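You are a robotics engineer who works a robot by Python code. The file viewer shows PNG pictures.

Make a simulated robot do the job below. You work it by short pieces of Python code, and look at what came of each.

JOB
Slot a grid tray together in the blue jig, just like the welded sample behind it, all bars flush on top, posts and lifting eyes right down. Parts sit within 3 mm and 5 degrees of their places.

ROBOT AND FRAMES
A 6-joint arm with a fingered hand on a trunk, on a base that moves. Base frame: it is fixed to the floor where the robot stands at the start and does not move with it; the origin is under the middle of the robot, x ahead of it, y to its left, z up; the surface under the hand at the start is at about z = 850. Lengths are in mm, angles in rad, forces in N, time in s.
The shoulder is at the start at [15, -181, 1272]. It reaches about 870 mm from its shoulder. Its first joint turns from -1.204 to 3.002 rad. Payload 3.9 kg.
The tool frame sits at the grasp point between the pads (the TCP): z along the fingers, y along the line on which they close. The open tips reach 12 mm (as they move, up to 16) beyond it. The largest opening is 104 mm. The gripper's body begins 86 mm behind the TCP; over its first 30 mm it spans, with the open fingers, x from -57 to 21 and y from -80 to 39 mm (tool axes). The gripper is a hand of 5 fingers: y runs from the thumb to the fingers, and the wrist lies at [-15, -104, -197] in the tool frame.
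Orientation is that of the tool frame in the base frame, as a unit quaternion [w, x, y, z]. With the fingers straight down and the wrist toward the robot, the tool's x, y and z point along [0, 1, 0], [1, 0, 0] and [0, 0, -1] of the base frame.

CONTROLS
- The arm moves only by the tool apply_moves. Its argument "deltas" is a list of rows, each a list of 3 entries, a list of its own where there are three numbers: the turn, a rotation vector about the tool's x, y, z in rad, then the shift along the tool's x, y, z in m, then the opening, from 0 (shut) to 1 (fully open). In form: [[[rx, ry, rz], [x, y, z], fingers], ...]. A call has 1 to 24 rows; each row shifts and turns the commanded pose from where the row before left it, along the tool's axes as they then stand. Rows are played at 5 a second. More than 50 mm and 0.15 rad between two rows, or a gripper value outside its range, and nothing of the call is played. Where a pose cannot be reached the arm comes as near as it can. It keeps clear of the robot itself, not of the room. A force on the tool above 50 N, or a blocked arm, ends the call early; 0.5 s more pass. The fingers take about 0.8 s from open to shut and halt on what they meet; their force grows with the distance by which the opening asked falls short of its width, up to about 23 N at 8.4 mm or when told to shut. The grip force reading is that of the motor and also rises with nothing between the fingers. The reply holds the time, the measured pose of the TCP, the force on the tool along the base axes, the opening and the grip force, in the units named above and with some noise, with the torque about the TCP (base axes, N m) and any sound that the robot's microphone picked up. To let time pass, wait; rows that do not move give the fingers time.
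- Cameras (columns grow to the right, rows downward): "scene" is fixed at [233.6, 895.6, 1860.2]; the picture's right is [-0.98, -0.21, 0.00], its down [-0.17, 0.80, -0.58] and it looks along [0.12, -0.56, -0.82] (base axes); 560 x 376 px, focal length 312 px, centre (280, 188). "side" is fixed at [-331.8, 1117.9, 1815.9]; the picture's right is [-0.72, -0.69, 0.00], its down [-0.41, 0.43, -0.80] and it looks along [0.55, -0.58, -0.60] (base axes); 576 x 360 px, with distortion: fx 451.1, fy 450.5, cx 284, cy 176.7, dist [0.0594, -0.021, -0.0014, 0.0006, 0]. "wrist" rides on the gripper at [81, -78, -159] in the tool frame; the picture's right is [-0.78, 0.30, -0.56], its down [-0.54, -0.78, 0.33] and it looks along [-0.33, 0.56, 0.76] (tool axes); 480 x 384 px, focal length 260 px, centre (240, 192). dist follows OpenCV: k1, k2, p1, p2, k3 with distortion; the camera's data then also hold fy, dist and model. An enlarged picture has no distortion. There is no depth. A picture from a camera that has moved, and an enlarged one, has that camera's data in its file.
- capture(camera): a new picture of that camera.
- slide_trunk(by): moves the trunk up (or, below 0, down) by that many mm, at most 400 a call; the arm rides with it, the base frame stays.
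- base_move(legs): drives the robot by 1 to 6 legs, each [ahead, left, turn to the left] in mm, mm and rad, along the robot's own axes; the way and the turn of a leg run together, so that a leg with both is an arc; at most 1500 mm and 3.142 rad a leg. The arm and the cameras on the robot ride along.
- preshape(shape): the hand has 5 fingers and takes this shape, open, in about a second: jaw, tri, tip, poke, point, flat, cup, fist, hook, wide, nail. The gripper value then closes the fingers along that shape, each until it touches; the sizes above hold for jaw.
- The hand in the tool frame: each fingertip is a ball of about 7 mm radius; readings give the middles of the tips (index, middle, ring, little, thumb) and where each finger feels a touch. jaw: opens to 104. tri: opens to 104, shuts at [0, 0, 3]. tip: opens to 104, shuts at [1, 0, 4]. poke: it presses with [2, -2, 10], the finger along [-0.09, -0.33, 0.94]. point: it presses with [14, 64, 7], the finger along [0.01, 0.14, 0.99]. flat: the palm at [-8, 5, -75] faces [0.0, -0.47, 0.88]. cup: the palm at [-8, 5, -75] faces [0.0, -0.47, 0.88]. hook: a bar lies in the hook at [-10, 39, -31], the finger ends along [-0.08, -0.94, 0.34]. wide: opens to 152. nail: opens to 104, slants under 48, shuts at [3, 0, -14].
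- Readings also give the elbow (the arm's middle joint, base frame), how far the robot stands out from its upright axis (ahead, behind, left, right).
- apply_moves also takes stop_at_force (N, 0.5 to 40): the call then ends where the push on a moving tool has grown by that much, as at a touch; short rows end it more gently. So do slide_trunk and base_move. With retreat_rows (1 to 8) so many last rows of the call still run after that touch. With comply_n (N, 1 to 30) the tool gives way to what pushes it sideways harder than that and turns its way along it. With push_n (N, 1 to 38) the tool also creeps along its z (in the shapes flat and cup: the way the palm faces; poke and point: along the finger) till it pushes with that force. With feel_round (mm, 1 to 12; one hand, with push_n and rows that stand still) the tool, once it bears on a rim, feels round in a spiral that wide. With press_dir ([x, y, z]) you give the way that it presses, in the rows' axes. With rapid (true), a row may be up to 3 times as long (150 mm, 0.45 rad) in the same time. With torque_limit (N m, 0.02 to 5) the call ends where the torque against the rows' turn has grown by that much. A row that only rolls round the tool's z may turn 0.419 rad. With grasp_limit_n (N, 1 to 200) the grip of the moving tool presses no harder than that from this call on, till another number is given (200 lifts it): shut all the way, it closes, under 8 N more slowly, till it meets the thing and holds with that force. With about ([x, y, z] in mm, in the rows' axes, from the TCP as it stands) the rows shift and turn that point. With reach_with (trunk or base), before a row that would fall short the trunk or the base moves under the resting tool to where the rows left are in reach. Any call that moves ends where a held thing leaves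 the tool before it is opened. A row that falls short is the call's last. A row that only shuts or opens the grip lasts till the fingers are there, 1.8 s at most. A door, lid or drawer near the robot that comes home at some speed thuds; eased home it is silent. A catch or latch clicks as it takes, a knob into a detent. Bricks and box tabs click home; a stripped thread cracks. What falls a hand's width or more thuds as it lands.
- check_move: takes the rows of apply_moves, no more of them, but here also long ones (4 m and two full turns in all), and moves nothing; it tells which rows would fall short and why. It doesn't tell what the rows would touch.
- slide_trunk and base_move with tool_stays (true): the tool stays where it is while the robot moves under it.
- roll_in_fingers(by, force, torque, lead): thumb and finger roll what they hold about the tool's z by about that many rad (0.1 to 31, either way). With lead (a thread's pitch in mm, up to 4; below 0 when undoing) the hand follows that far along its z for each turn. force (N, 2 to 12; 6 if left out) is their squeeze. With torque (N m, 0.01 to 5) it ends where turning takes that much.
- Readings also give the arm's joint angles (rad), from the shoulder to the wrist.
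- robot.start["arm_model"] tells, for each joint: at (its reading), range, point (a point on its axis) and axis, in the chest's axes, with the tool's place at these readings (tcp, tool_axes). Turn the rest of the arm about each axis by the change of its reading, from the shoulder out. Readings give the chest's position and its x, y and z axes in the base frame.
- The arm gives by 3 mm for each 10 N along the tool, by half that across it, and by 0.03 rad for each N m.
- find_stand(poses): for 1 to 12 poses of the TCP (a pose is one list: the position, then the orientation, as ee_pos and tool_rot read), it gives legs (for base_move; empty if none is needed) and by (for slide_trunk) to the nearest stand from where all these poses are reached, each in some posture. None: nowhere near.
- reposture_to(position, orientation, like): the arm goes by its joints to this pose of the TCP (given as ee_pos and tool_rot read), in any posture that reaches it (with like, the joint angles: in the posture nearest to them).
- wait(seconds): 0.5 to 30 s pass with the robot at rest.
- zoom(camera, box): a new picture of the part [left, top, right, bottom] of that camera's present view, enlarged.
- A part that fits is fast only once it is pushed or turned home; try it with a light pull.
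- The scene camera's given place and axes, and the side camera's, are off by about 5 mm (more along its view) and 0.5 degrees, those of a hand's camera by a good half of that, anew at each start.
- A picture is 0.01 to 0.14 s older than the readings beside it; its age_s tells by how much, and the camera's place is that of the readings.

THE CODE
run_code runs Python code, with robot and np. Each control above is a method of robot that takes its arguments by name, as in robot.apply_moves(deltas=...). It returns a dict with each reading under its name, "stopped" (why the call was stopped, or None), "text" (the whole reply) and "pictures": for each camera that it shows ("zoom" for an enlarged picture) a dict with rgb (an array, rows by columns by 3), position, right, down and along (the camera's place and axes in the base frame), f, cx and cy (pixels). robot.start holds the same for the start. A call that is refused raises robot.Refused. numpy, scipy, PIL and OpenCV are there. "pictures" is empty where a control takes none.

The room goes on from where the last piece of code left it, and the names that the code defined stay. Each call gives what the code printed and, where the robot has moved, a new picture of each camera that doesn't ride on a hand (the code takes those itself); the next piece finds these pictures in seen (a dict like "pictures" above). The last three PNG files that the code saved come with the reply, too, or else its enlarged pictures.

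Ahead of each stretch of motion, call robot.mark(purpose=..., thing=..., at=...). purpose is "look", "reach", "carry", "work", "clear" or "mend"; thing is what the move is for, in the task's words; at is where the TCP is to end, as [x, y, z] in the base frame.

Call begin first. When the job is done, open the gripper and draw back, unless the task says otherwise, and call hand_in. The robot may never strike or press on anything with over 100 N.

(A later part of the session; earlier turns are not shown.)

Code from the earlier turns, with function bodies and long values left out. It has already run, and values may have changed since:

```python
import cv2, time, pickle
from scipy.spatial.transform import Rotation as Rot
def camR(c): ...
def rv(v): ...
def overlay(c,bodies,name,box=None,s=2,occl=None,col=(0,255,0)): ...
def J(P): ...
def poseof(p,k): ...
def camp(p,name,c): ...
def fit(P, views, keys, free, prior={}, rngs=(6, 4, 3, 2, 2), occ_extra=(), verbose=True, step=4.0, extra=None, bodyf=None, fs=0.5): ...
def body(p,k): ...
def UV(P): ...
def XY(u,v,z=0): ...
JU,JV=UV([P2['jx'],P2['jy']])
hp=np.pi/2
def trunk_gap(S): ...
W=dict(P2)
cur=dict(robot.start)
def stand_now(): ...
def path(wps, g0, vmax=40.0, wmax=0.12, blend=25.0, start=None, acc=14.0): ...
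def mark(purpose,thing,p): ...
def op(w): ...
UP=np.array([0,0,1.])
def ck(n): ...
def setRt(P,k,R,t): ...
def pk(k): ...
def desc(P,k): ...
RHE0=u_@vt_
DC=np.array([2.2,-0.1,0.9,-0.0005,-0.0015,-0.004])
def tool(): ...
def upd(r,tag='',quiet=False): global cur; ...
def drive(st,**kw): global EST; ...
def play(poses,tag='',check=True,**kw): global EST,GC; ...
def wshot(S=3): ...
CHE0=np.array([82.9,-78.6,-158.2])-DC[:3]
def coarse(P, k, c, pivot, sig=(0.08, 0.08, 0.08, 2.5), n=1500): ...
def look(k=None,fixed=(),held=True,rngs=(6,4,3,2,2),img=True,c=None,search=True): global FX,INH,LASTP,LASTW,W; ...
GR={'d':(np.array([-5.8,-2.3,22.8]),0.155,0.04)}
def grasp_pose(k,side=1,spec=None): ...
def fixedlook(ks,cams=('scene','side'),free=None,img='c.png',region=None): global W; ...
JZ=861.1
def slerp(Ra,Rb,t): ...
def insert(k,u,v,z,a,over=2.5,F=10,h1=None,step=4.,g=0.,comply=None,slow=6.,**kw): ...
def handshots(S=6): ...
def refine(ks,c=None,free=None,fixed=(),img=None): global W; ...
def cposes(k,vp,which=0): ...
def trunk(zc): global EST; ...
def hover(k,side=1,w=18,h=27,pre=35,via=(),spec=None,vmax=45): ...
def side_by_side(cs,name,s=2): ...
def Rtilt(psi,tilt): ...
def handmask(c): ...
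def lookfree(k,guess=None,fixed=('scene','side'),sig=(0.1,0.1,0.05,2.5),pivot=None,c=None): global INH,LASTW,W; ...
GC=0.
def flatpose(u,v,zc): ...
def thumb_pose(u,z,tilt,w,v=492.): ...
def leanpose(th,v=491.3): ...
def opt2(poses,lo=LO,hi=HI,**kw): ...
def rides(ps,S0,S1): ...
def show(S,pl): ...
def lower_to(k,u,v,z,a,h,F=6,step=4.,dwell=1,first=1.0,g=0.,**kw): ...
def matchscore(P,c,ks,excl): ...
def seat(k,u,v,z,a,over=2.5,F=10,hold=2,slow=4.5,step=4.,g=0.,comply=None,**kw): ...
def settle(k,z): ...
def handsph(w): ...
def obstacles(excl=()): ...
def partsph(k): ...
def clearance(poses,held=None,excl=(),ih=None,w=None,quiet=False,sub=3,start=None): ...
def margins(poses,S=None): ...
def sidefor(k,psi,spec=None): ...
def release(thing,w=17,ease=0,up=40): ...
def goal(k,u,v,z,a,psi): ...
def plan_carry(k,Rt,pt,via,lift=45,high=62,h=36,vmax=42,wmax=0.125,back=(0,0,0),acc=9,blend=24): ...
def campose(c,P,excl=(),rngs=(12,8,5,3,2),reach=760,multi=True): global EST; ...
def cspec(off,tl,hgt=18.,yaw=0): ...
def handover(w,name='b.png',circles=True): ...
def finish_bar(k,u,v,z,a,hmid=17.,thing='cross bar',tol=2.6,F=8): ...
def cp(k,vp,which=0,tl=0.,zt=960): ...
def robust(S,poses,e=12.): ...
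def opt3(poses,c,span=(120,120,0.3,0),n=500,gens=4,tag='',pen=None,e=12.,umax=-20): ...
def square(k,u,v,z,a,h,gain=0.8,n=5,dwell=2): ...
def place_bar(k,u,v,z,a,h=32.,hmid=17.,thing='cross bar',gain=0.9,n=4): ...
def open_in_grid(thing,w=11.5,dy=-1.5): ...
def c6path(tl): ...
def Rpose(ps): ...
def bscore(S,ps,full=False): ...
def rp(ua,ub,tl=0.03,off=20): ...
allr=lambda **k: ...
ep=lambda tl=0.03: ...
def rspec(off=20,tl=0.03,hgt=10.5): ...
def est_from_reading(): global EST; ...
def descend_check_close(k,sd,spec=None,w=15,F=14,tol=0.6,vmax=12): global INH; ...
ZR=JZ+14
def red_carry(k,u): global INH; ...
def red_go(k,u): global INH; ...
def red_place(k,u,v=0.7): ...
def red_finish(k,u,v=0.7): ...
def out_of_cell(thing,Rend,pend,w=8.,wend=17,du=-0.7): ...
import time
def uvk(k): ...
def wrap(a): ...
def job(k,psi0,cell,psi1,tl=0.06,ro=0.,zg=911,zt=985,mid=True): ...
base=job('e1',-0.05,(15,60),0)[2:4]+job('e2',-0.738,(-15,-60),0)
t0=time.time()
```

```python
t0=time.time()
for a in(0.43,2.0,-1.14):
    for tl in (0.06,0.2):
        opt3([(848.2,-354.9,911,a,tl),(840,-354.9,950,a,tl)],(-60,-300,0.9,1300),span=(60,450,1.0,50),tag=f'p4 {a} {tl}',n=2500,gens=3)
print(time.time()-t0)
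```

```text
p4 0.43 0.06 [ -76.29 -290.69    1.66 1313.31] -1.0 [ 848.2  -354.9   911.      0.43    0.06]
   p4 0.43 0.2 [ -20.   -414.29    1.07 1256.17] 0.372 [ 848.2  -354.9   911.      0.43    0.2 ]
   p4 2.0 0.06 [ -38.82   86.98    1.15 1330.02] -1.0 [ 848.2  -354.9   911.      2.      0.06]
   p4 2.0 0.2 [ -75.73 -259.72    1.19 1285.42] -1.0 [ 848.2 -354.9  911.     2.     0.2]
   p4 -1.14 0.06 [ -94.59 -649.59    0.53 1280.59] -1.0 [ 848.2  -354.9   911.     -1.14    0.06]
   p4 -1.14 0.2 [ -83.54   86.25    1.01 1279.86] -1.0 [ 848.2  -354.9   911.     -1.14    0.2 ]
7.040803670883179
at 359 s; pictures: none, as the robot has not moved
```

```python
t0=time.time()
for tl in (0.1,0.14,0.2,0.28):
    for ro in (-0.2,0,0.2):
        opt3([(848.2,-354.9,911,0.43,tl,ro),(835,-354.9,950,0.43,tl,ro)],(-30,-400,1.1,1280),span=(20,250,0.6,60),tag=f'p4 {tl} {ro}',n=900,gens=3)
print(time.time()-t0)
```

```text
p4 0.1 -0.2 [ -20.   -441.41    1.17 1250.77] 0.37 [ 848.2  -354.9   911.      0.43    0.1    -0.2 ]
   p4 0.1 0 [ -20.38 -424.88    1.11 1224.85] 0.312 [ 848.2  -354.9   911.      0.43    0.1     0.  ]
   p4 0.1 0.2 [ -20.   -370.47    1.26 1296.84] -0.149 [ 835.   -354.9   950.      0.43    0.1     0.2 ]
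   p4 0.14 -0.2 [ -20.   -370.79    1.04 1267.45] 0.39 [ 848.2  -354.9   911.      0.43    0.14   -0.2 ]
   p4 0.14 0 [ -20.   -414.21    1.07 1238.5 ] 0.335 [ 848.2  -354.9   911.      0.43    0.14    0.  ]
   p4 0.14 0.2 [ -20.   -507.55    1.22 1220.  ] 0.218 [ 835.   -354.9   950.      0.43    0.14    0.2 ]
   p4 0.2 -0.2 [ -20.   -444.69    1.15 1279.71] 0.41 [ 848.2  -354.9   911.      0.43    0.2    -0.2 ]
   p4 0.2 0 [ -20.   -449.7     1.12 1259.98] 0.363 [ 848.2  -354.9   911.      0.43    0.2     0.  ]
   p4 0.2 0.2 [ -20.   -441.05    1.09 1220.  ] 0.3 [ 848.2  -354.9   911.      0.43    0.2     0.2 ]
   p4 0.28 -0.2 [ -20.4  -383.42    1.09 1304.19] 0.427 [ 848.2  -354.9   911.      0.43    0.28   -0.2 ]
   p4 0.28 0 [ -20.   -343.56    0.97 1264.3 ] 0.376 [ 848.2  -354.9   911.      0.43    0.28    0.  ]
   p4 0.28 0.2 [ -20.   -483.03    1.12 1239.97] 0.325 [ 848.2  -354.9   911.      0.43    0.28    0.2 ]
18.754403352737427
at 359 s; pictures: none, as the robot has not moved
```

```python
t0=time.time()
def job4(cell,tl=0.14,ro=-0.1):
    L=job('p4',0.43,cell,hp,tl,ro); L[1]=(820,-354.9,975,0.5,tl,ro); return L
for cell in[(75,100),(-75,100),(75,-100),(-75,-100)]:
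    opt3(job4(cell),(-30,-400,1.2,1270),span=(20,200,0.4,60),tag=f'p4 {cell}',n=700,gens=3)
print(time.time()-t0)
for c2,c3 in[((75,100),(-75,100)),((-75,100),(75,100)),((75,100),(75,-100))]:
    opt3(job('p2',-0.438,c2,hp)+job('p3',0.06,c3,hp),(-80,-250,1.2,1300),span=(60,200,0.4,35),tag=f'p2{c2} p3{c3}',n=500,gens=3)
print(time.time()-t0)
```

```text
p4 (75, 100) [ -23.95 -258.05    0.94 1280.58] 0.101 [ 848.22 -354.92  911.      0.43    0.14   -0.1 ]
   p4 (-75, 100) [ -21.27 -322.38    0.99 1308.26] 0.069 [361.41 241.19 985.     1.57   0.14  -0.1 ]
   p4 (75, -100) [ -20.   -488.53    1.22 1286.75] 0.247 [625.93 -93.49 985.     1.18   0.14  -0.1 ]
   p4 (-75, -100) [ -20.7  -527.41    1.32 1303.52] 0.101 [361.41  41.19 922.     1.57   0.14  -0.1 ]
14.267651557922363
   p2(75, 100) p3(-75, 100) [ -90.59 -177.1     1.   1284.82] 0.023 [361.41 241.19 922.     1.57   0.06   0.  ]
   p2(-75, 100) p3(75, 100) [-115.01  -67.97    0.97 1304.2 ] 0.062 [ 732.92 -107.88  911.     -0.44    0.06    0.  ]
   p2(75, 100) p3(75, -100) [ -69.09 -108.      0.88 1335.  ] 0.3 [ 732.92 -107.88  911.     -0.44    0.06    0.  ]
36.11357069015503
at 359 s; pictures: none, as the robot has not moved
```

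```python
GR['e']=cspec(0.4,0.07,58.2); GR['p']=cspec(0.4,0.04,60.)
SB=opt3(base+job('p1',0.212,(-75,-100),0),(-310,110,0.73,1329),span=(50,80,0.15,0),tag='B',n=300,gens=4)
print(robust(np.array([[-313.73,103.07,0.73,1329]]),base+job('p1',0.212,(-75,-100),0)))
S0=stand_now(); pe=uvk('e1')
SA=np.array(list(rides((SB[0],SB[1],0,0),(JU+15,JV+60.7,0),(pe[0],pe[1],-0.05))[:2])+[SB[2]-0.05,1329]); print(SA,trunk_gap(SA[None]))
show(SA,[(pe[0],pe[1],911,-0.05,0.07),(pe[0],pe[1],975,-0.05,0.07)])
rp0=rides((pe[0],pe[1],965,-0.05,0.07),SA,S0); print(np.round(rp0,2)); show(S0,[rp0])
```

```text
B [-322.79  119.44    0.74 1329.  ] 0.394 [451.41 201.19 922.     0.     0.06   0.  ]
(array([0.389]), array([0]))
[ -61.236  465.582    0.686 1329.   ] [122.228]
[716.12 509.24 911.    -0.05   0.07] [0.45] [ 0.75  0.28  0.79 -0.22 -0.95  0.68] [84.] [0.24]
[716.12 509.24 975.    -0.05   0.07] [0.47] [ 0.76  0.31  0.99 -0.17 -1.15  0.62] [89.] [0.3]
[508.85 517.12 965.    -0.11   0.07]
[508.85 517.12 965.    -0.11   0.07] [0.47] [ 0.75  0.3   0.96 -0.17 -1.12  0.63] [88.] [0.3]
at 359 s; pictures: none, as the robot has not moved
```

```python
out_of_cell('red bar',None,None,w=8.,du=-0.6)
print(cur['force'])
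```

```text
open t 359.6 uvz [497.6 164.  887.6] rot [-0.076 -0.096 -0.016] F [ 0.5 -0.8  1.6] T [-0.04 -0.02 -0.03] w 5.0 0.1 stop: None []
   n 2 reading-aim [-0.29  0.85 -2.79] [0.001 0.002 0.004]
   tips [[8.5, 7.9, 5.2], [-9.7, 8.9, 4.3], [-25.6, -3.7, -66.2], [-37.3, -5.0, -71.0], [-0.4, -12.4, 3.4]] [None, [-8.7, 28.4, 0.4], None, None, None]
[0.6, -0.7, 1.6]
at 360 s; pictures: scene, side
```

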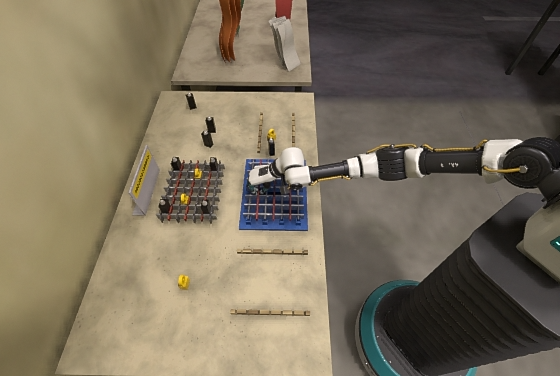

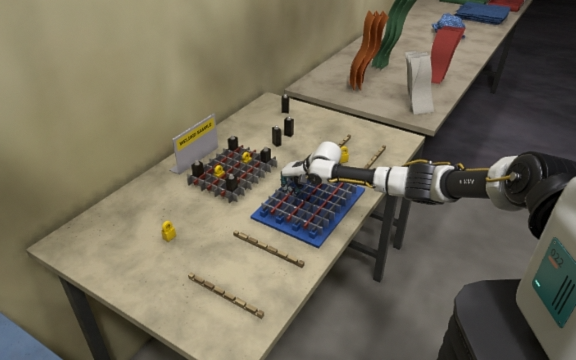

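```python
INH=None; settle('r1',ZR)
R,p=tool(); p=p-UP*2
sd=sidefor('e1',0); Rg,pg,ih=grasp_pose('e1',sd); print(UV(pg),UV(Rg[:,1]))
psi=np.arctan2(*UV(Rg[:,1])[[1,0]])
rp0=rides(tuple(UV(pg)[:2])+(946,psi,0.07),SA,S0); R0_=Rpose(rp0); p0_=XY(*rp0[:3])
ps=path([(R,p+UP*6+XY(0.3,-0.2,0),op(8.5)),(R,p+UP*14+XY(0.6,-0.3,0),op(10)),(R,p+UP*28+XY(1,3,0),op(13)),(slerp(R,R0_,0.3),p+UP*52+XY(4,70,0),op(18)),(R0_,p0_,op(24))],GC,vmax=42,acc=7,blend=9)
print(len(ps),margins(ps)); clearance(ps[4:],start=ps[3])
mark('reach','lifting eye',pg)
play(ps,'reach')
drive(SA)
look(None); refine(['e1'],fixed=('scene','side')); fixedlook(['r1'],free=pk('r1'))
```

```text
[716.413 509.623 911.525] [ 0.996 -0.052  0.07 ]
15 [0.37, 0.4, 0.44, 0.5, 0.57, 0.64, 0.67, 0.61, 0.57, 0.52, 0.49, 0.47, 0.46, 0.46, 0.46]
   clearance [('r1', (27.6, 0, (0, -16, 6))), ('c1', (27.7, 0, (0, -16, 6))), ('d1', (29.4, 0, (9, 16, 6))), ('d2', (29.9, 0, (0, -16, 6))), ('c2', (33.3, 0, (-9, 16, 6)))]
reach t 363.8 uvz [509.9 515.  945.4] rot [-0.004 -0.068 -0.111] F [ 0.4  0.3 -0.9] T [0.02 0.02 0.01] w 24.6 0.0 stop: None []
   n 15 reading-aim [ 0.76 -2.48 -0.6 ] [0.    0.002 0.002]
base t 365.9 uvz [718.1 513.4 944. ] rot [ 0.001 -0.067 -0.049] F [0.  0.6 0. ] T [ 0.03 -0.02  0.04] w 24.6 0.0 stop: None []
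  stand [ -56.547  470.641    0.692 1329.6  ]
  seen-reading [-0.18 -0.96  1.35] [ 0.004  0.004 -0.001] seen-aim [-0.18 -0.96  1.35] [ 0.004  0.004 -0.001] scores [103, 102, 102, 102, 101, 101]
   e1 u 279.71 v 368.07 z 850.00 a 1.5182 tilt 0.0000 pitch 0.0000 [(117, 124, 0.4), None, None]
   r1 u 59.94 v 0.14 z 875.41 a 1.5721 tilt -0.0075 pitch 0.0003 [(294, 295, 0.11), None]
at 366 s; pictures: scene, side, a.png, c.png
```

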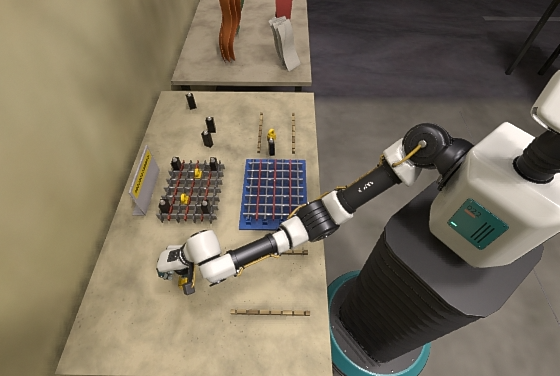

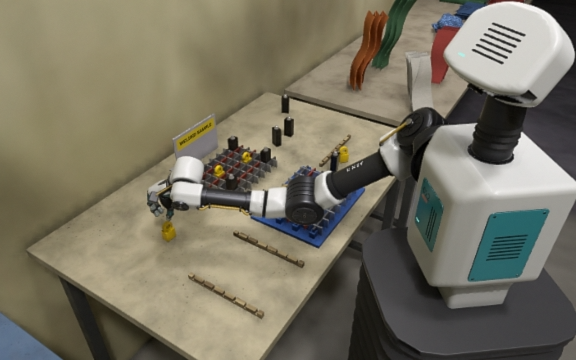

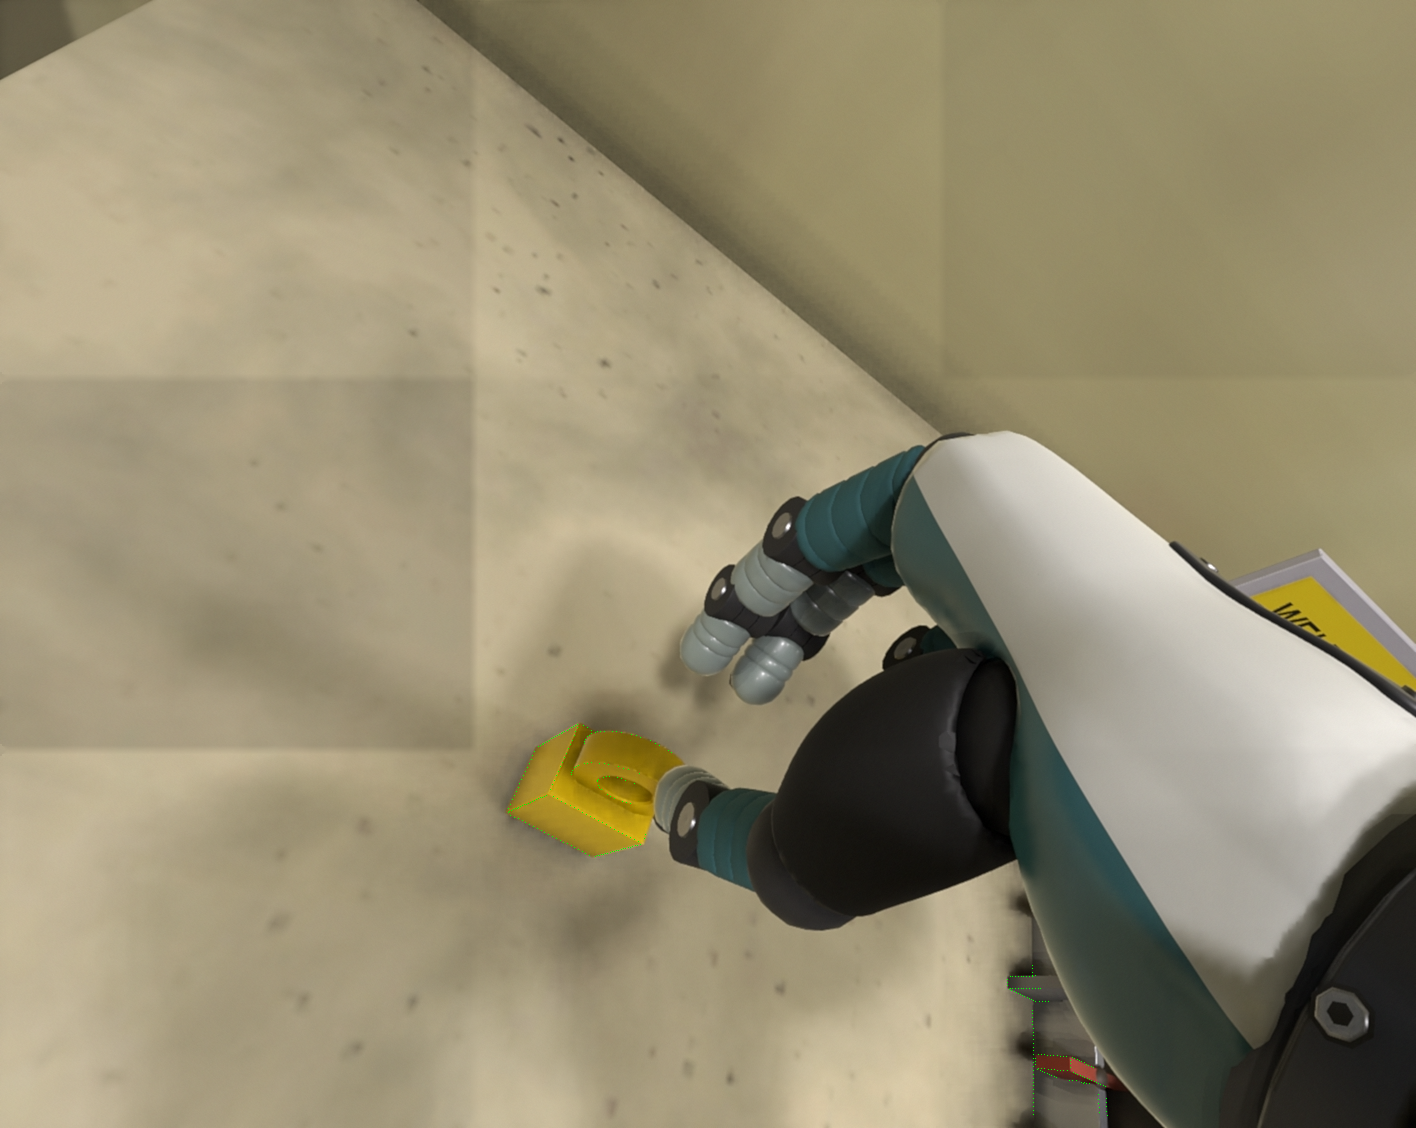

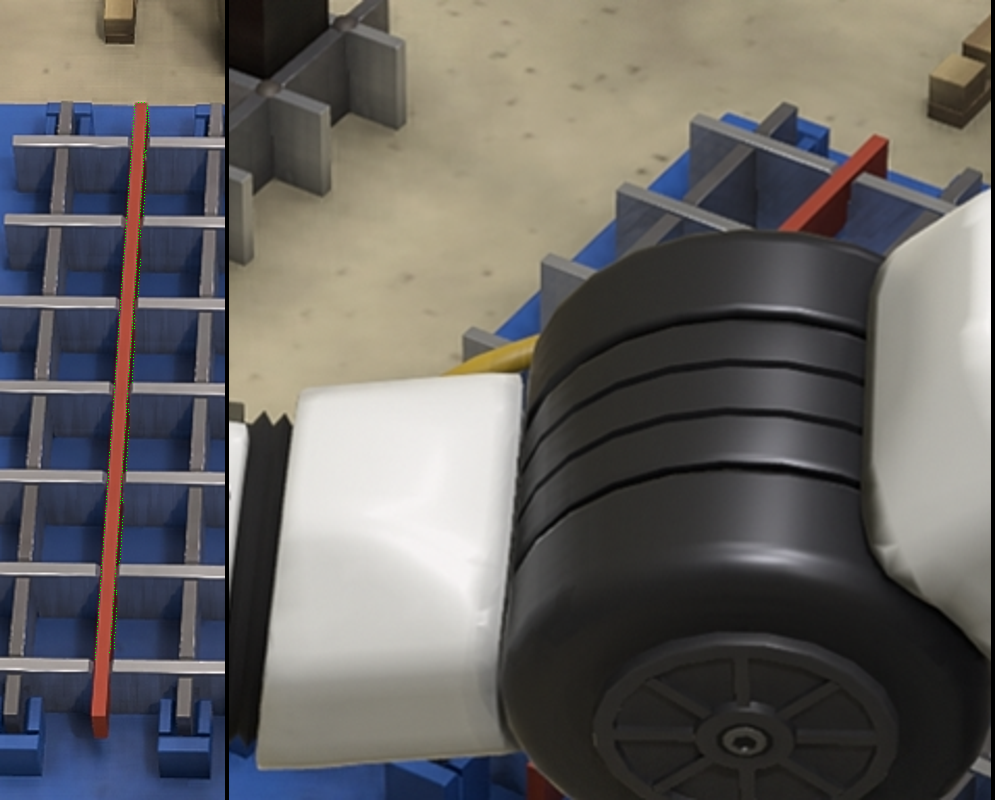

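```python
settle('r1',ZR); W['r1.x'],W['r1.y']=XY(JU+60.1,JV+0.6,0)[:2]
def descend(k,sd,spec=None,w=24,vmax=14):
    Rg,pg,ih=grasp_pose(k,sd,spec); R,p=tool(); h=p[2]-pg[2]
    ps=path([(Rg,pg+UP*h*0.55,op(w)),(Rg,pg,op(w))],GC,vmax=vmax,acc=6,blend=4)
    play(ps+[ps[-1]],'descend'); look(None); R,p=tool(); e=p-pg; print('   error',UV(e).round(2),cur['fingertips']); return e
def close_on(k,sd,spec=None,wpre=16,F=14,tol=0.6):
    global INH
    Rg,pg,ih=grasp_pose(k,sd,spec); R,p=tool(); e=p-pg
    pre=[(Rg,pg,op(wpre)),(Rg,pg,op(wpre))] if np.abs(e).max()>tol else []
    q=(Rg,pg) if pre else (R,p)
    play(pre+[q+(0.,)],'close',grasp_limit_n=F); INH=ih; print('   tips',cur['fingertips'],'touch',cur.get('touch'))
descend('e1',sd,w=22)
```

```text
descend t 367.4 uvz [716.5 511.2 912.7] rot [-0.006 -0.075 -0.049] F [ 0.2  0.4 -1.2] T [ 0.01 -0.01  0.02] w 21.0 0.1 stop: None []
   n 6 reading-aim [0.13 1.55 1.18] [-0.004 -0.005  0.003]
  seen-reading [-1.32 -0.43 -0.07] [ 0.    -0.003 -0.005] seen-aim [-1.2   1.12  1.1 ] [-0.004 -0.007 -0.001] scores [61, 61, 61, 60, 60, 60]
   error [-1.2   1.12  1.1 ] [[8.8, 17.2, 3.5], [-9.4, 17.9, 3.4], [-25.6, -7.1, -54.9], [-36.2, -9.3, -62.5], [0.1, -19.2, 3.1]]
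at 367 s; pictures: scene, side, a.png
```

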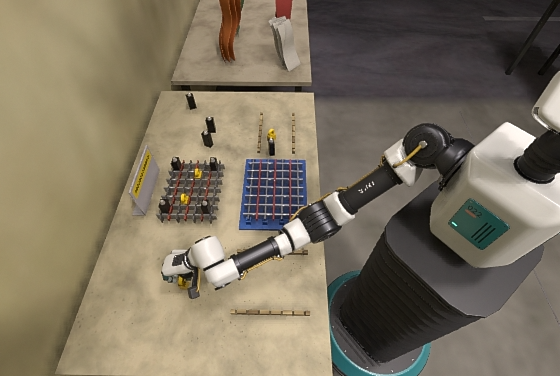

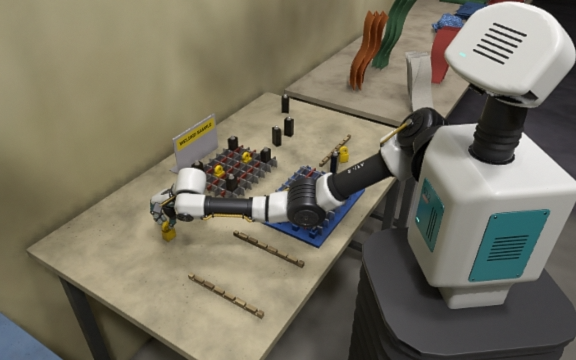

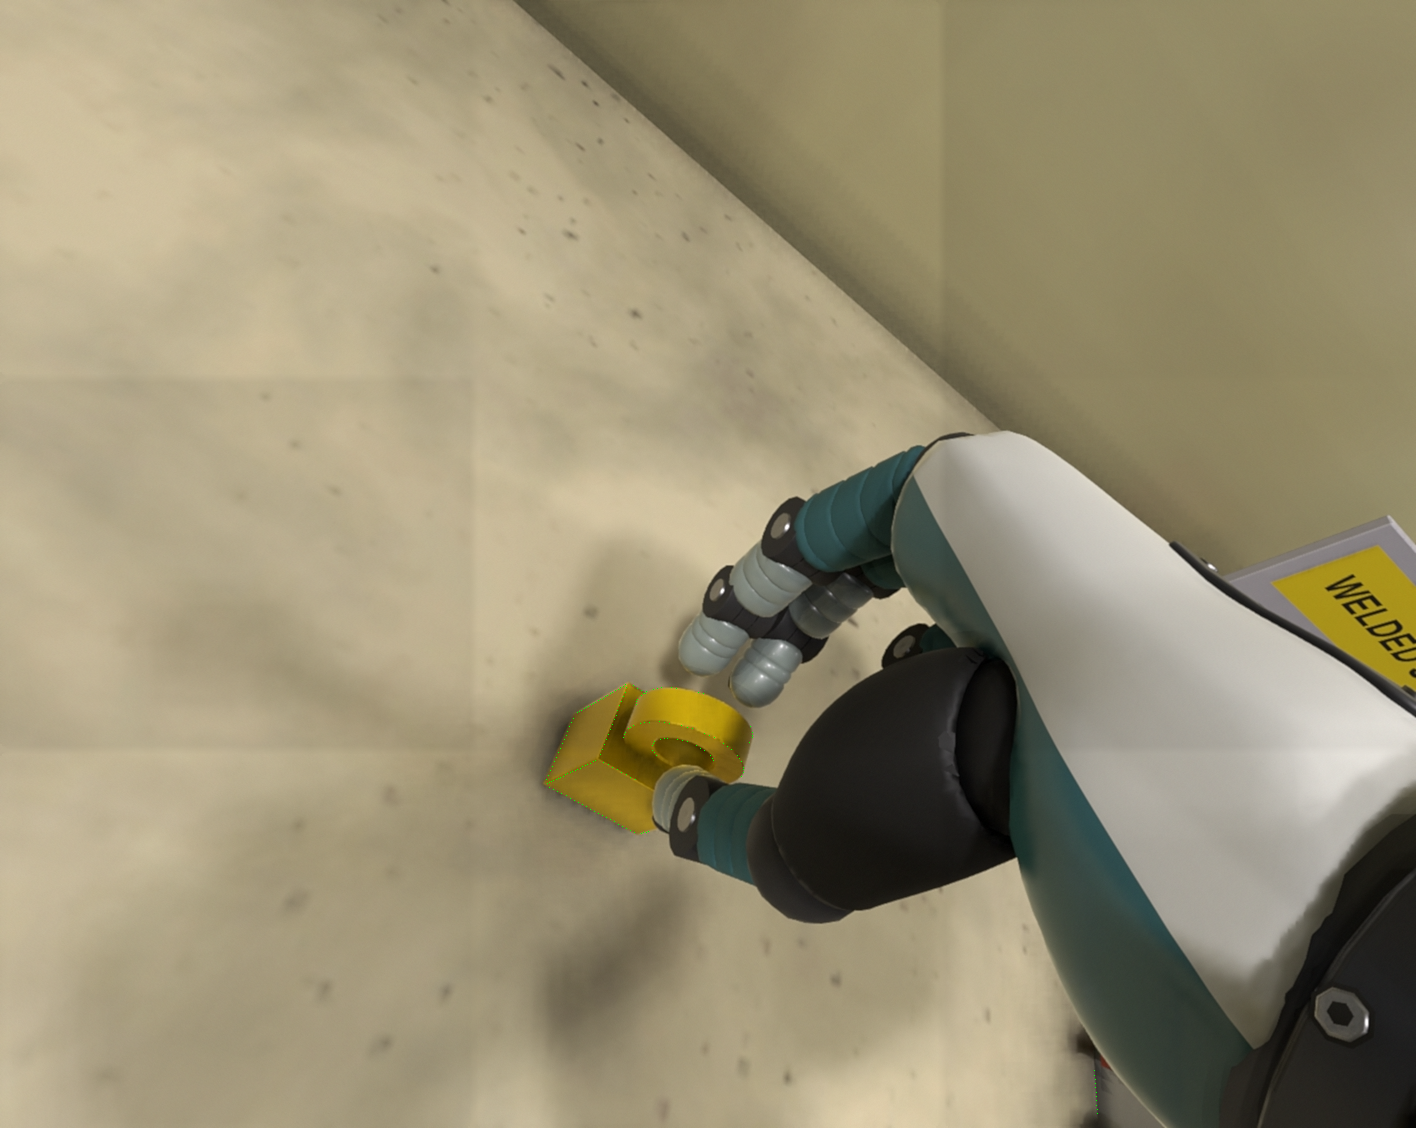

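```python
close_on('e1',sd,wpre=16,F=14)
```

```text
close t 368.7 uvz [717.6 510.  911.8] rot [ 0.001 -0.064 -0.049] F [ 0.4  0.2 -0.3] T [-0.01 -0.03  0.01] w 17.1 13.9 stop: None []
   n 3 reading-aim [1.21 0.32 0.28] [0.003 0.006 0.004]
   tips [[8.0, 13.1, 1.5], [-9.0, 12.8, 2.2], [-25.2, -6.6, -63.0], [-36.3, -7.7, -67.9], [1.1, -8.2, 0.2]] touch [[7.7, 8.4, 2.5], [-9.1, 7.9, 1.5], None, None, [1.3, -1.7, 1.9]]
at 369 s; pictures: scene, side
```

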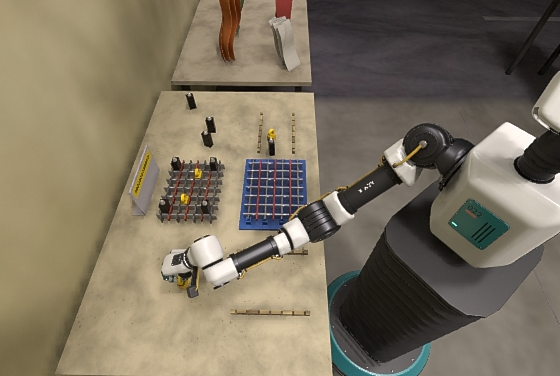

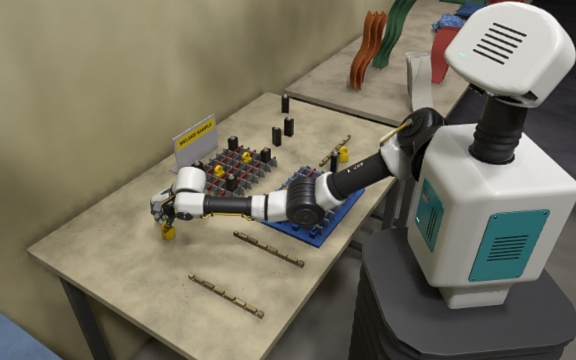

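```python
def inhand(k,piv=(0,2,2),img=True):
    # fit the held part with the camera placed by the present tool estimate
    global W,INH,LASTW
    c=wshot(); LASTW=c; P=dict(W); Re,pe=tool(); Rc_=rv(DC[3:])@RHE0
    dd=np.r_[pe+Re@(CHE0+DC[:3])-c['position'],Rot.from_matrix((Re@Rc_)@camR(c)).as_rotvec()]
    for q,x in zip(ck('w'),dd): P[q]=x
    setRt(P,k,Re@INH[0],pe+Re@INH[1]); P=coarse(P,k,camp(P,'w',c),pe+Re@np.array(piv,float))
    pr={q:(P[q],3. if i<3 else 0.08) for i,q in enumerate(pk(k))}
    P,sd_,st=fit(P,[(lambda p:camp(p,'w',c),[k],[])],[k],pk(k),pr,rngs=(6,4,3,2,2),step=2.); print('  wrist:',desc(P,k),list(st.values()))
    for q in pk(k): W[q]=P[q]
    Rk,tk=poseof(W,k); INH=(Re.T@Rk,Re.T@(tk-pe)); print('  in hand',INH[1].round(2),'up',INH[0][:,2].round(4),'along',INH[0][:,0].round(4))
    if img: overlay(camp(P,'w',c),[body(P,k)],'a.png',(400,480,1000,960),2)
inhand('e1')
```

```text
wrist: e1 u 280.45 v 367.61 z 849.72 a 1.4893 tilt 0.0554 pitch -0.0030 [(114, 117, 0.32)]
  in hand [-0.82 -3.83 61.69] up [-0.005  0.125 -0.992] along [ 1.     0.029 -0.001]
at 369 s; pictures: a.png
```

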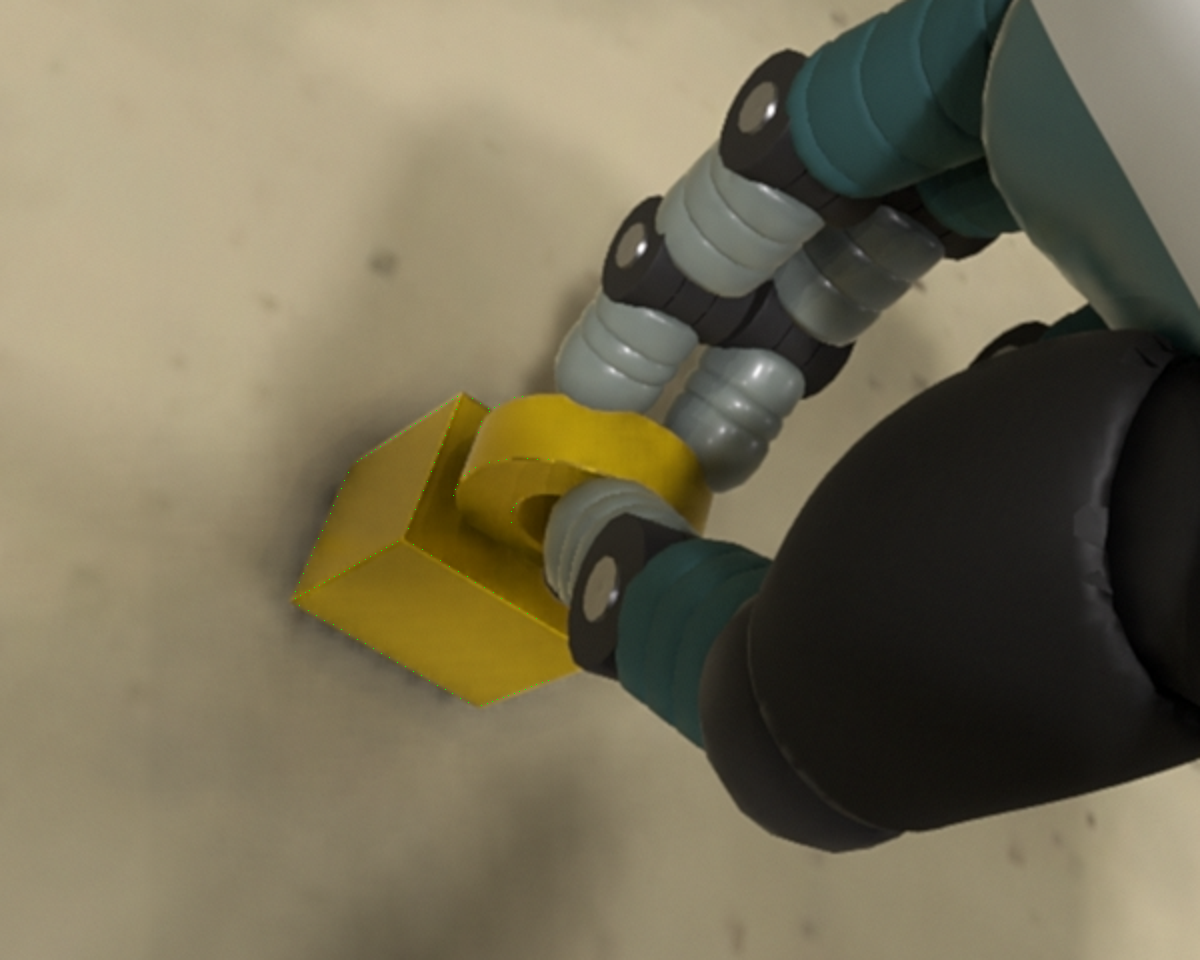

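```python
Rt,pt=goal('e1',15,60.7,JZ,hp,0); print(UV(pt),UV(Rt[:,1]),UV(Rt[:,2]))
mark('carry','lifting eye',pt)
R,p=tool()
play([(R,p+UP*1.5,0.),(R,p+UP*5,0.),(R,p+UP*9,0.)],'lift'); print(cur['fingertips'],cur['touch'])
inhand('e1')
```

```text
[447.479 202.876 922.781] [0.992 0.029 0.125] [ 0.125 -0.001 -0.992]
lift t 370.0 uvz [717.7 509.  920.3] rot [ 0.001 -0.064 -0.052] F [-0.1  0.7 -2.9] T [0. 0. 0.] w 14.5 13.9 stop: None []
   n 3 reading-aim [ 1.24 -0.6  -0.22] [0.003 0.006 0.001]
[[8.1, 12.7, 3.2], [-9.2, 11.9, 2.4], [-23.9, -5.0, -64.7], [-37.2, -5.6, -71.2], [1.4, -7.5, -0.3]] [[8.1, 7.8, 1.7], [-8.9, 7.5, 2.2], None, None, [-0.6, -2.3, 1.2]]
  wrist: e1 u 281.90 v 368.06 z 856.43 a 1.4772 tilt 0.0388 pitch -0.0215 [(118, 119, 0.32)]
  in hand [-0.29 -2.56 64.08] up [-0.023  0.107 -0.994] along [ 0.999  0.043 -0.019]
at 370 s; pictures: scene, side, a.png
```

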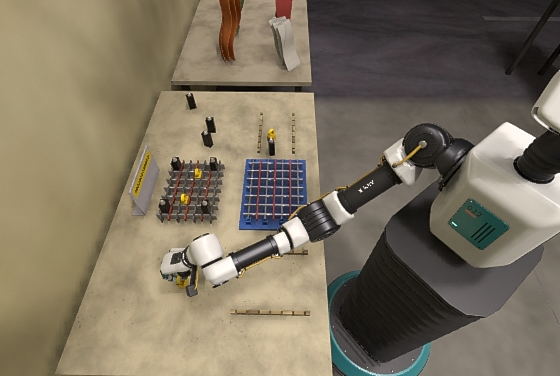

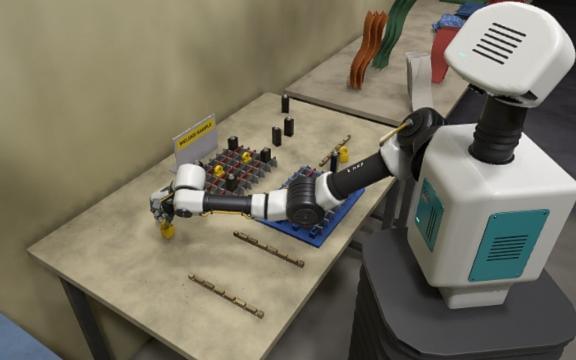

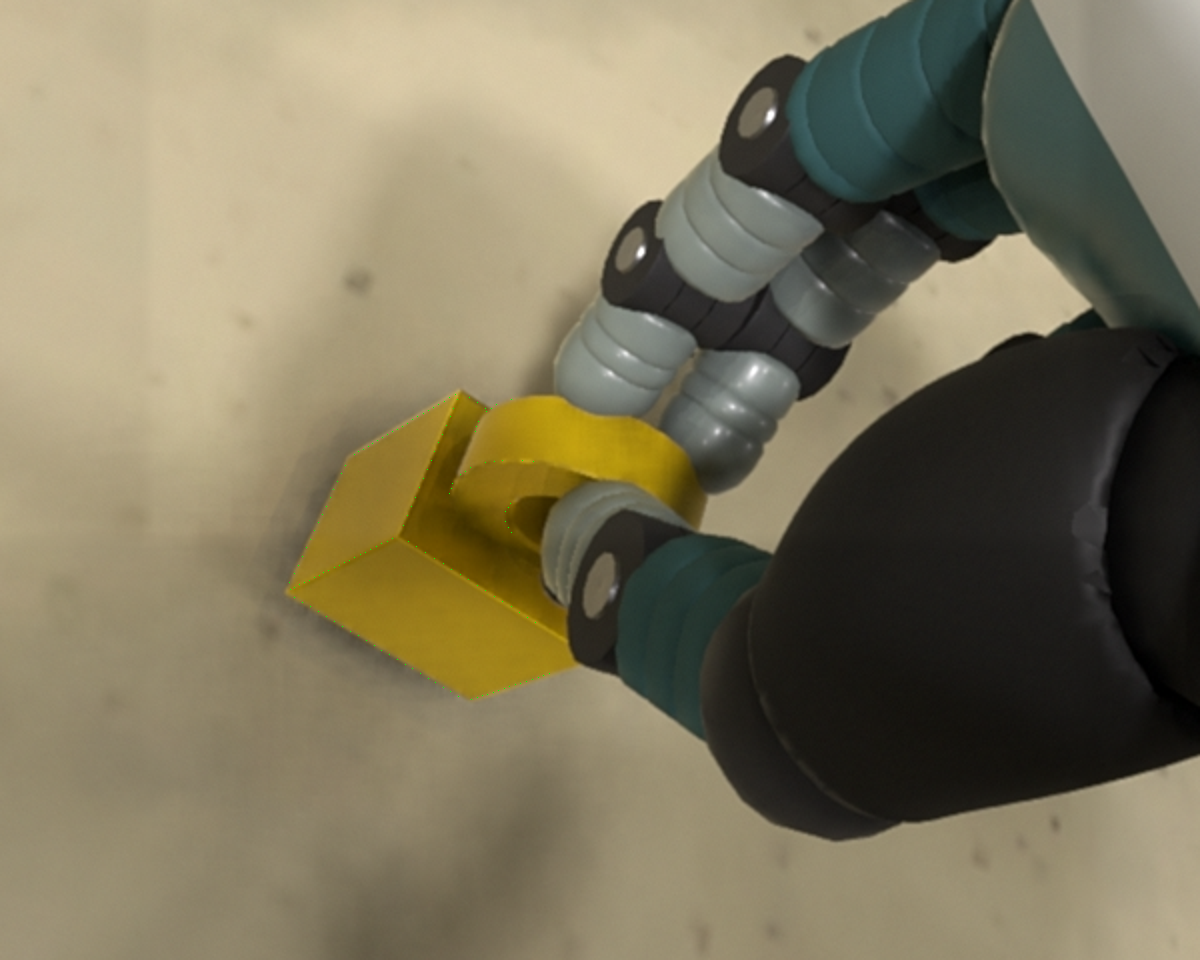

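```python
c0=LASTW; upd(robot.wait(seconds=1.5),'wait'); print(cur['fingertips'],cur['touch'])
inhand('e1')
def shift(a,b,box):
    x0,y0,x1,y1=box; A=cv2.cvtColor(a['rgb'][y0:y1,x0:x1],cv2.COLOR_RGB2GRAY).astype(np.float32); B=cv2.cvtColor(b['rgb'][y0:y1,x0:x1],cv2.COLOR_RGB2GRAY).astype(np.float32)
    A=(A-A.mean())/A.std(); B=(B-B.mean())/B.std(); M=np.eye(2,3,dtype=np.float32)
    _,M=cv2.findTransformECC(A,B,M,cv2.MOTION_TRANSLATION,(3,100,1e-6)); return M[:,2]
print(shift(c0,LASTW,(535,670,665,840)),shift(c0,LASTW,(620,670,680,745)))
```

```text
wait t 371.5 uvz [717.8 509.  920.4] rot [ 0.001 -0.064 -0.052] F [ 0.7 -0.  -3.4] T [-0.02  0.01 -0.01] w 14.5 14.2 stop: None []
[[8.1, 12.7, 3.2], [-9.2, 11.9, 2.4], [-23.9, -5.0, -64.7], [-37.2, -5.6, -71.2], [1.4, -7.5, -0.3]] [[8.4, 7.7, 2.2], [-8.8, 6.6, 2.9], None, None, [0.4, -2.2, 1.9]]
  wrist: e1 u 281.89 v 367.91 z 856.22 a 1.4771 tilt 0.0420 pitch -0.0200 [(117, 119, 0.32)]
  in hand [-0.44 -2.59 64.28] up [-0.022  0.111 -0.994] along [ 0.999  0.043 -0.017]
[-0.003 -0.32 ] [0.023 0.025]
at 372 s; pictures: scene, side, a.png
```

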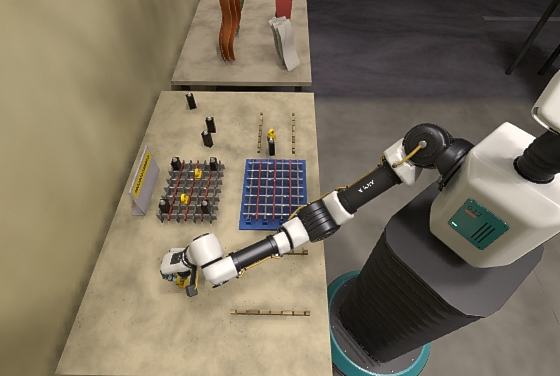

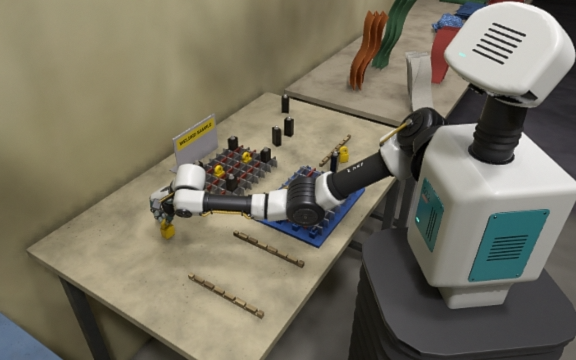

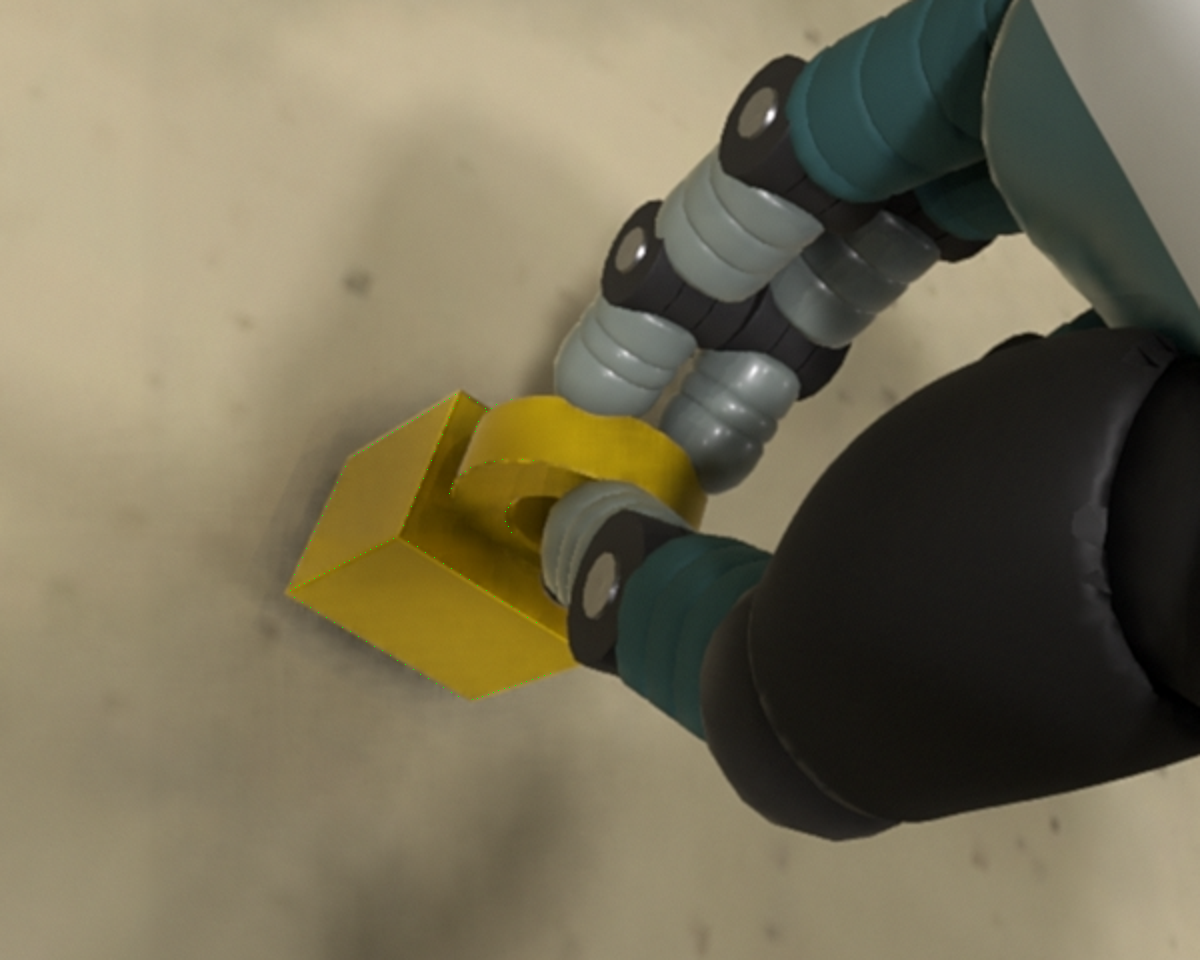

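```python
R,p=tool(); mark('mend','lifting eye',p-UP*13)
play([(R,p-UP*2.5,0.),(R,p-UP*5,0.),(R,p-UP*7,0.),(R,p-UP*7,op(21))],'set down',check=False); print(cur['fingertips'],cur['touch'])
k='e1'; R,p=tool(); c=wshot(); LASTW=c; P=dict(W); Rc_=rv(DC[3:])@RHE0
dd=np.r_[p+R@(CHE0+DC[:3])-c['position'],Rot.from_matrix((R@Rc_)@camR(c)).as_rotvec()]
for q,x in zip(ck('w'),dd): P[q]=x
P[k+'.rx']=P[k+'.ry']=0.; P[k+'.z']=850-W['zt']
fr=[k+'.x',k+'.y',k+'.z',k+'.a']; pr={q:(P[q],3. if i<3 else 0.08) for i,q in enumerate(fr)}
P,sd_,st=fit(P,[(lambda p:camp(p,'w',c),[k],[])],[k],fr,pr,rngs=(14,10,6,4,3,2,2),step=2.); print('  wrist:',desc(P,k),list(st.values()))
overlay(camp(P,'w',c),[body(P,k)],'a.png',(400,480,1000,960),2);
```

```text
set down t 373.1 uvz [718.3 510.2 913.1] rot [-0.001 -0.065 -0.049] F [0.2 0.6 0.4] T [-0.02  0.   -0.01] w 17.6 0.1 stop: None []
   n 4 reading-aim [ 1.88  0.6  -0.42] [0.001 0.004 0.004]
[[9.5, 14.8, 2.7], [-7.6, 15.1, 2.8], [-23.9, -5.0, -64.7], [-37.2, -5.6, -71.2], [0.1, -11.0, 1.5]] [None, None, None, None, [0.1, -3.3, 2.5]]
  wrist: e1 u 282.45 v 367.82 z 848.74 a 1.5224 tilt 0.0000 pitch 0.0000 [(125, 131, 0.34)]
at 373 s; pictures: scene, side, a.png
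```

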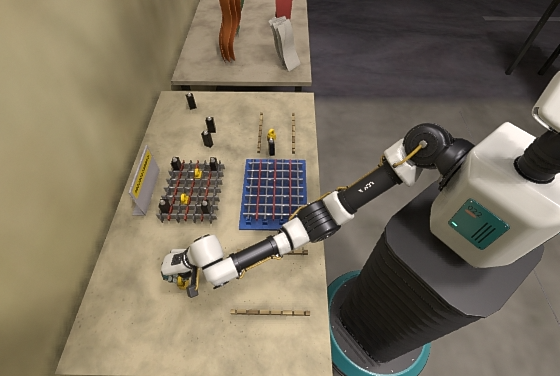

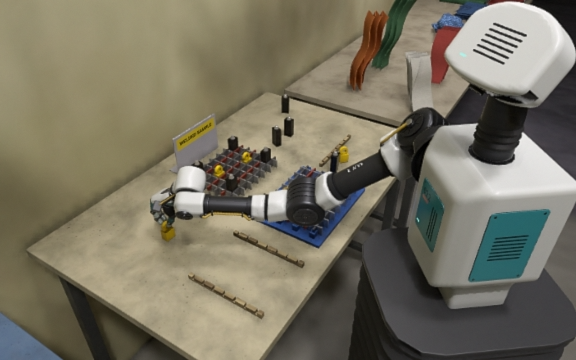

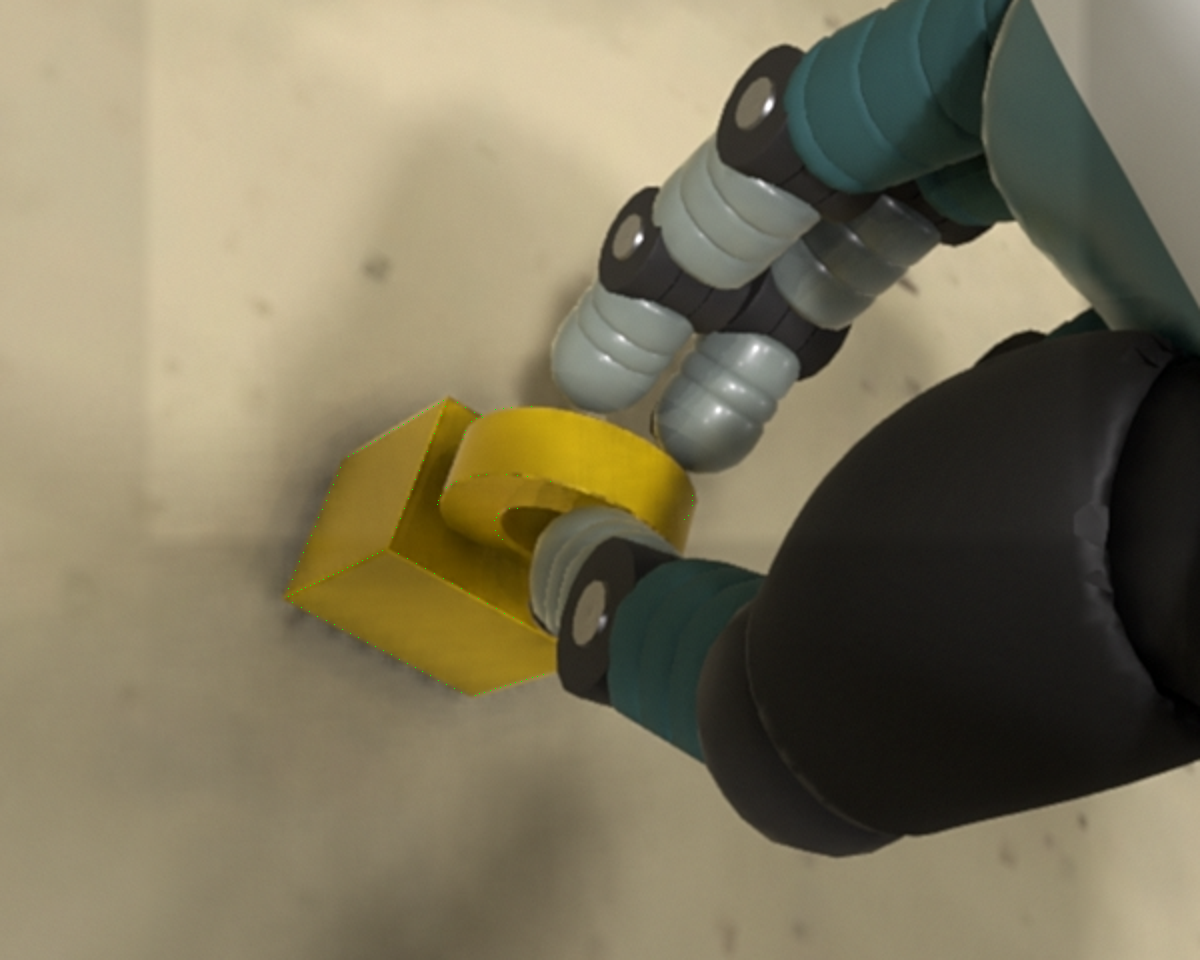

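```python
for q in pk('e1'): W[q]=P[q]
W['e1.z']+=0.5; W['e1.x']-=0.25
GR['e']=cspec(0.4,0.08,54.7)
Rg,pg,ih=grasp_pose('e1',sd); R,p=tool(); print(UV(pg-p))
mark('mend','lifting eye',pg)
play([(Rg,pg+UP*4.5,op(22)),(Rg,pg+UP*1.5,op(22)),(Rg,pg,op(22)),(Rg,pg,op(22)),(Rg,pg,0.)],'regrip',grasp_limit_n=14); INH=ih
print(cur['fingertips'],cur['touch']); inhand('e1')
```

```text
[ 2.452 -0.198 -6.258]
regrip t 376.6 uvz [720.2 509.2 907.4] rot [ 0.001 -0.074 -0.049] F [-0.3 -0.6  1.1] T [ 0.02 -0.01  0.  ] w 5.1 14.6 stop: None []
   n 5 reading-aim [ 1.36 -0.29  0.13] [ 0.004  0.006 -0.001]
[[7.9, 3.9, 3.0], [-9.9, 4.4, 3.5], [-25.0, -5.8, -64.8], [-36.6, -5.6, -70.4], [0.1, -11.0, 1.5]] [[8.2, -0.7, 1.3], [-10.1, -1.1, 0.7], None, None, [0.0, -10.3, -0.3]]
  wrist: e1 u 262.55 v 370.69 z 856.13 a 1.4746 tilt 0.2876 pitch -0.0097 [(105, 106, 0.24)]
  in hand [  1.47 -24.01  49.38] up [-0.023  0.358 -0.933] along [ 0.999  0.05  -0.006]
at 377 s; pictures: scene, side, a.png
```

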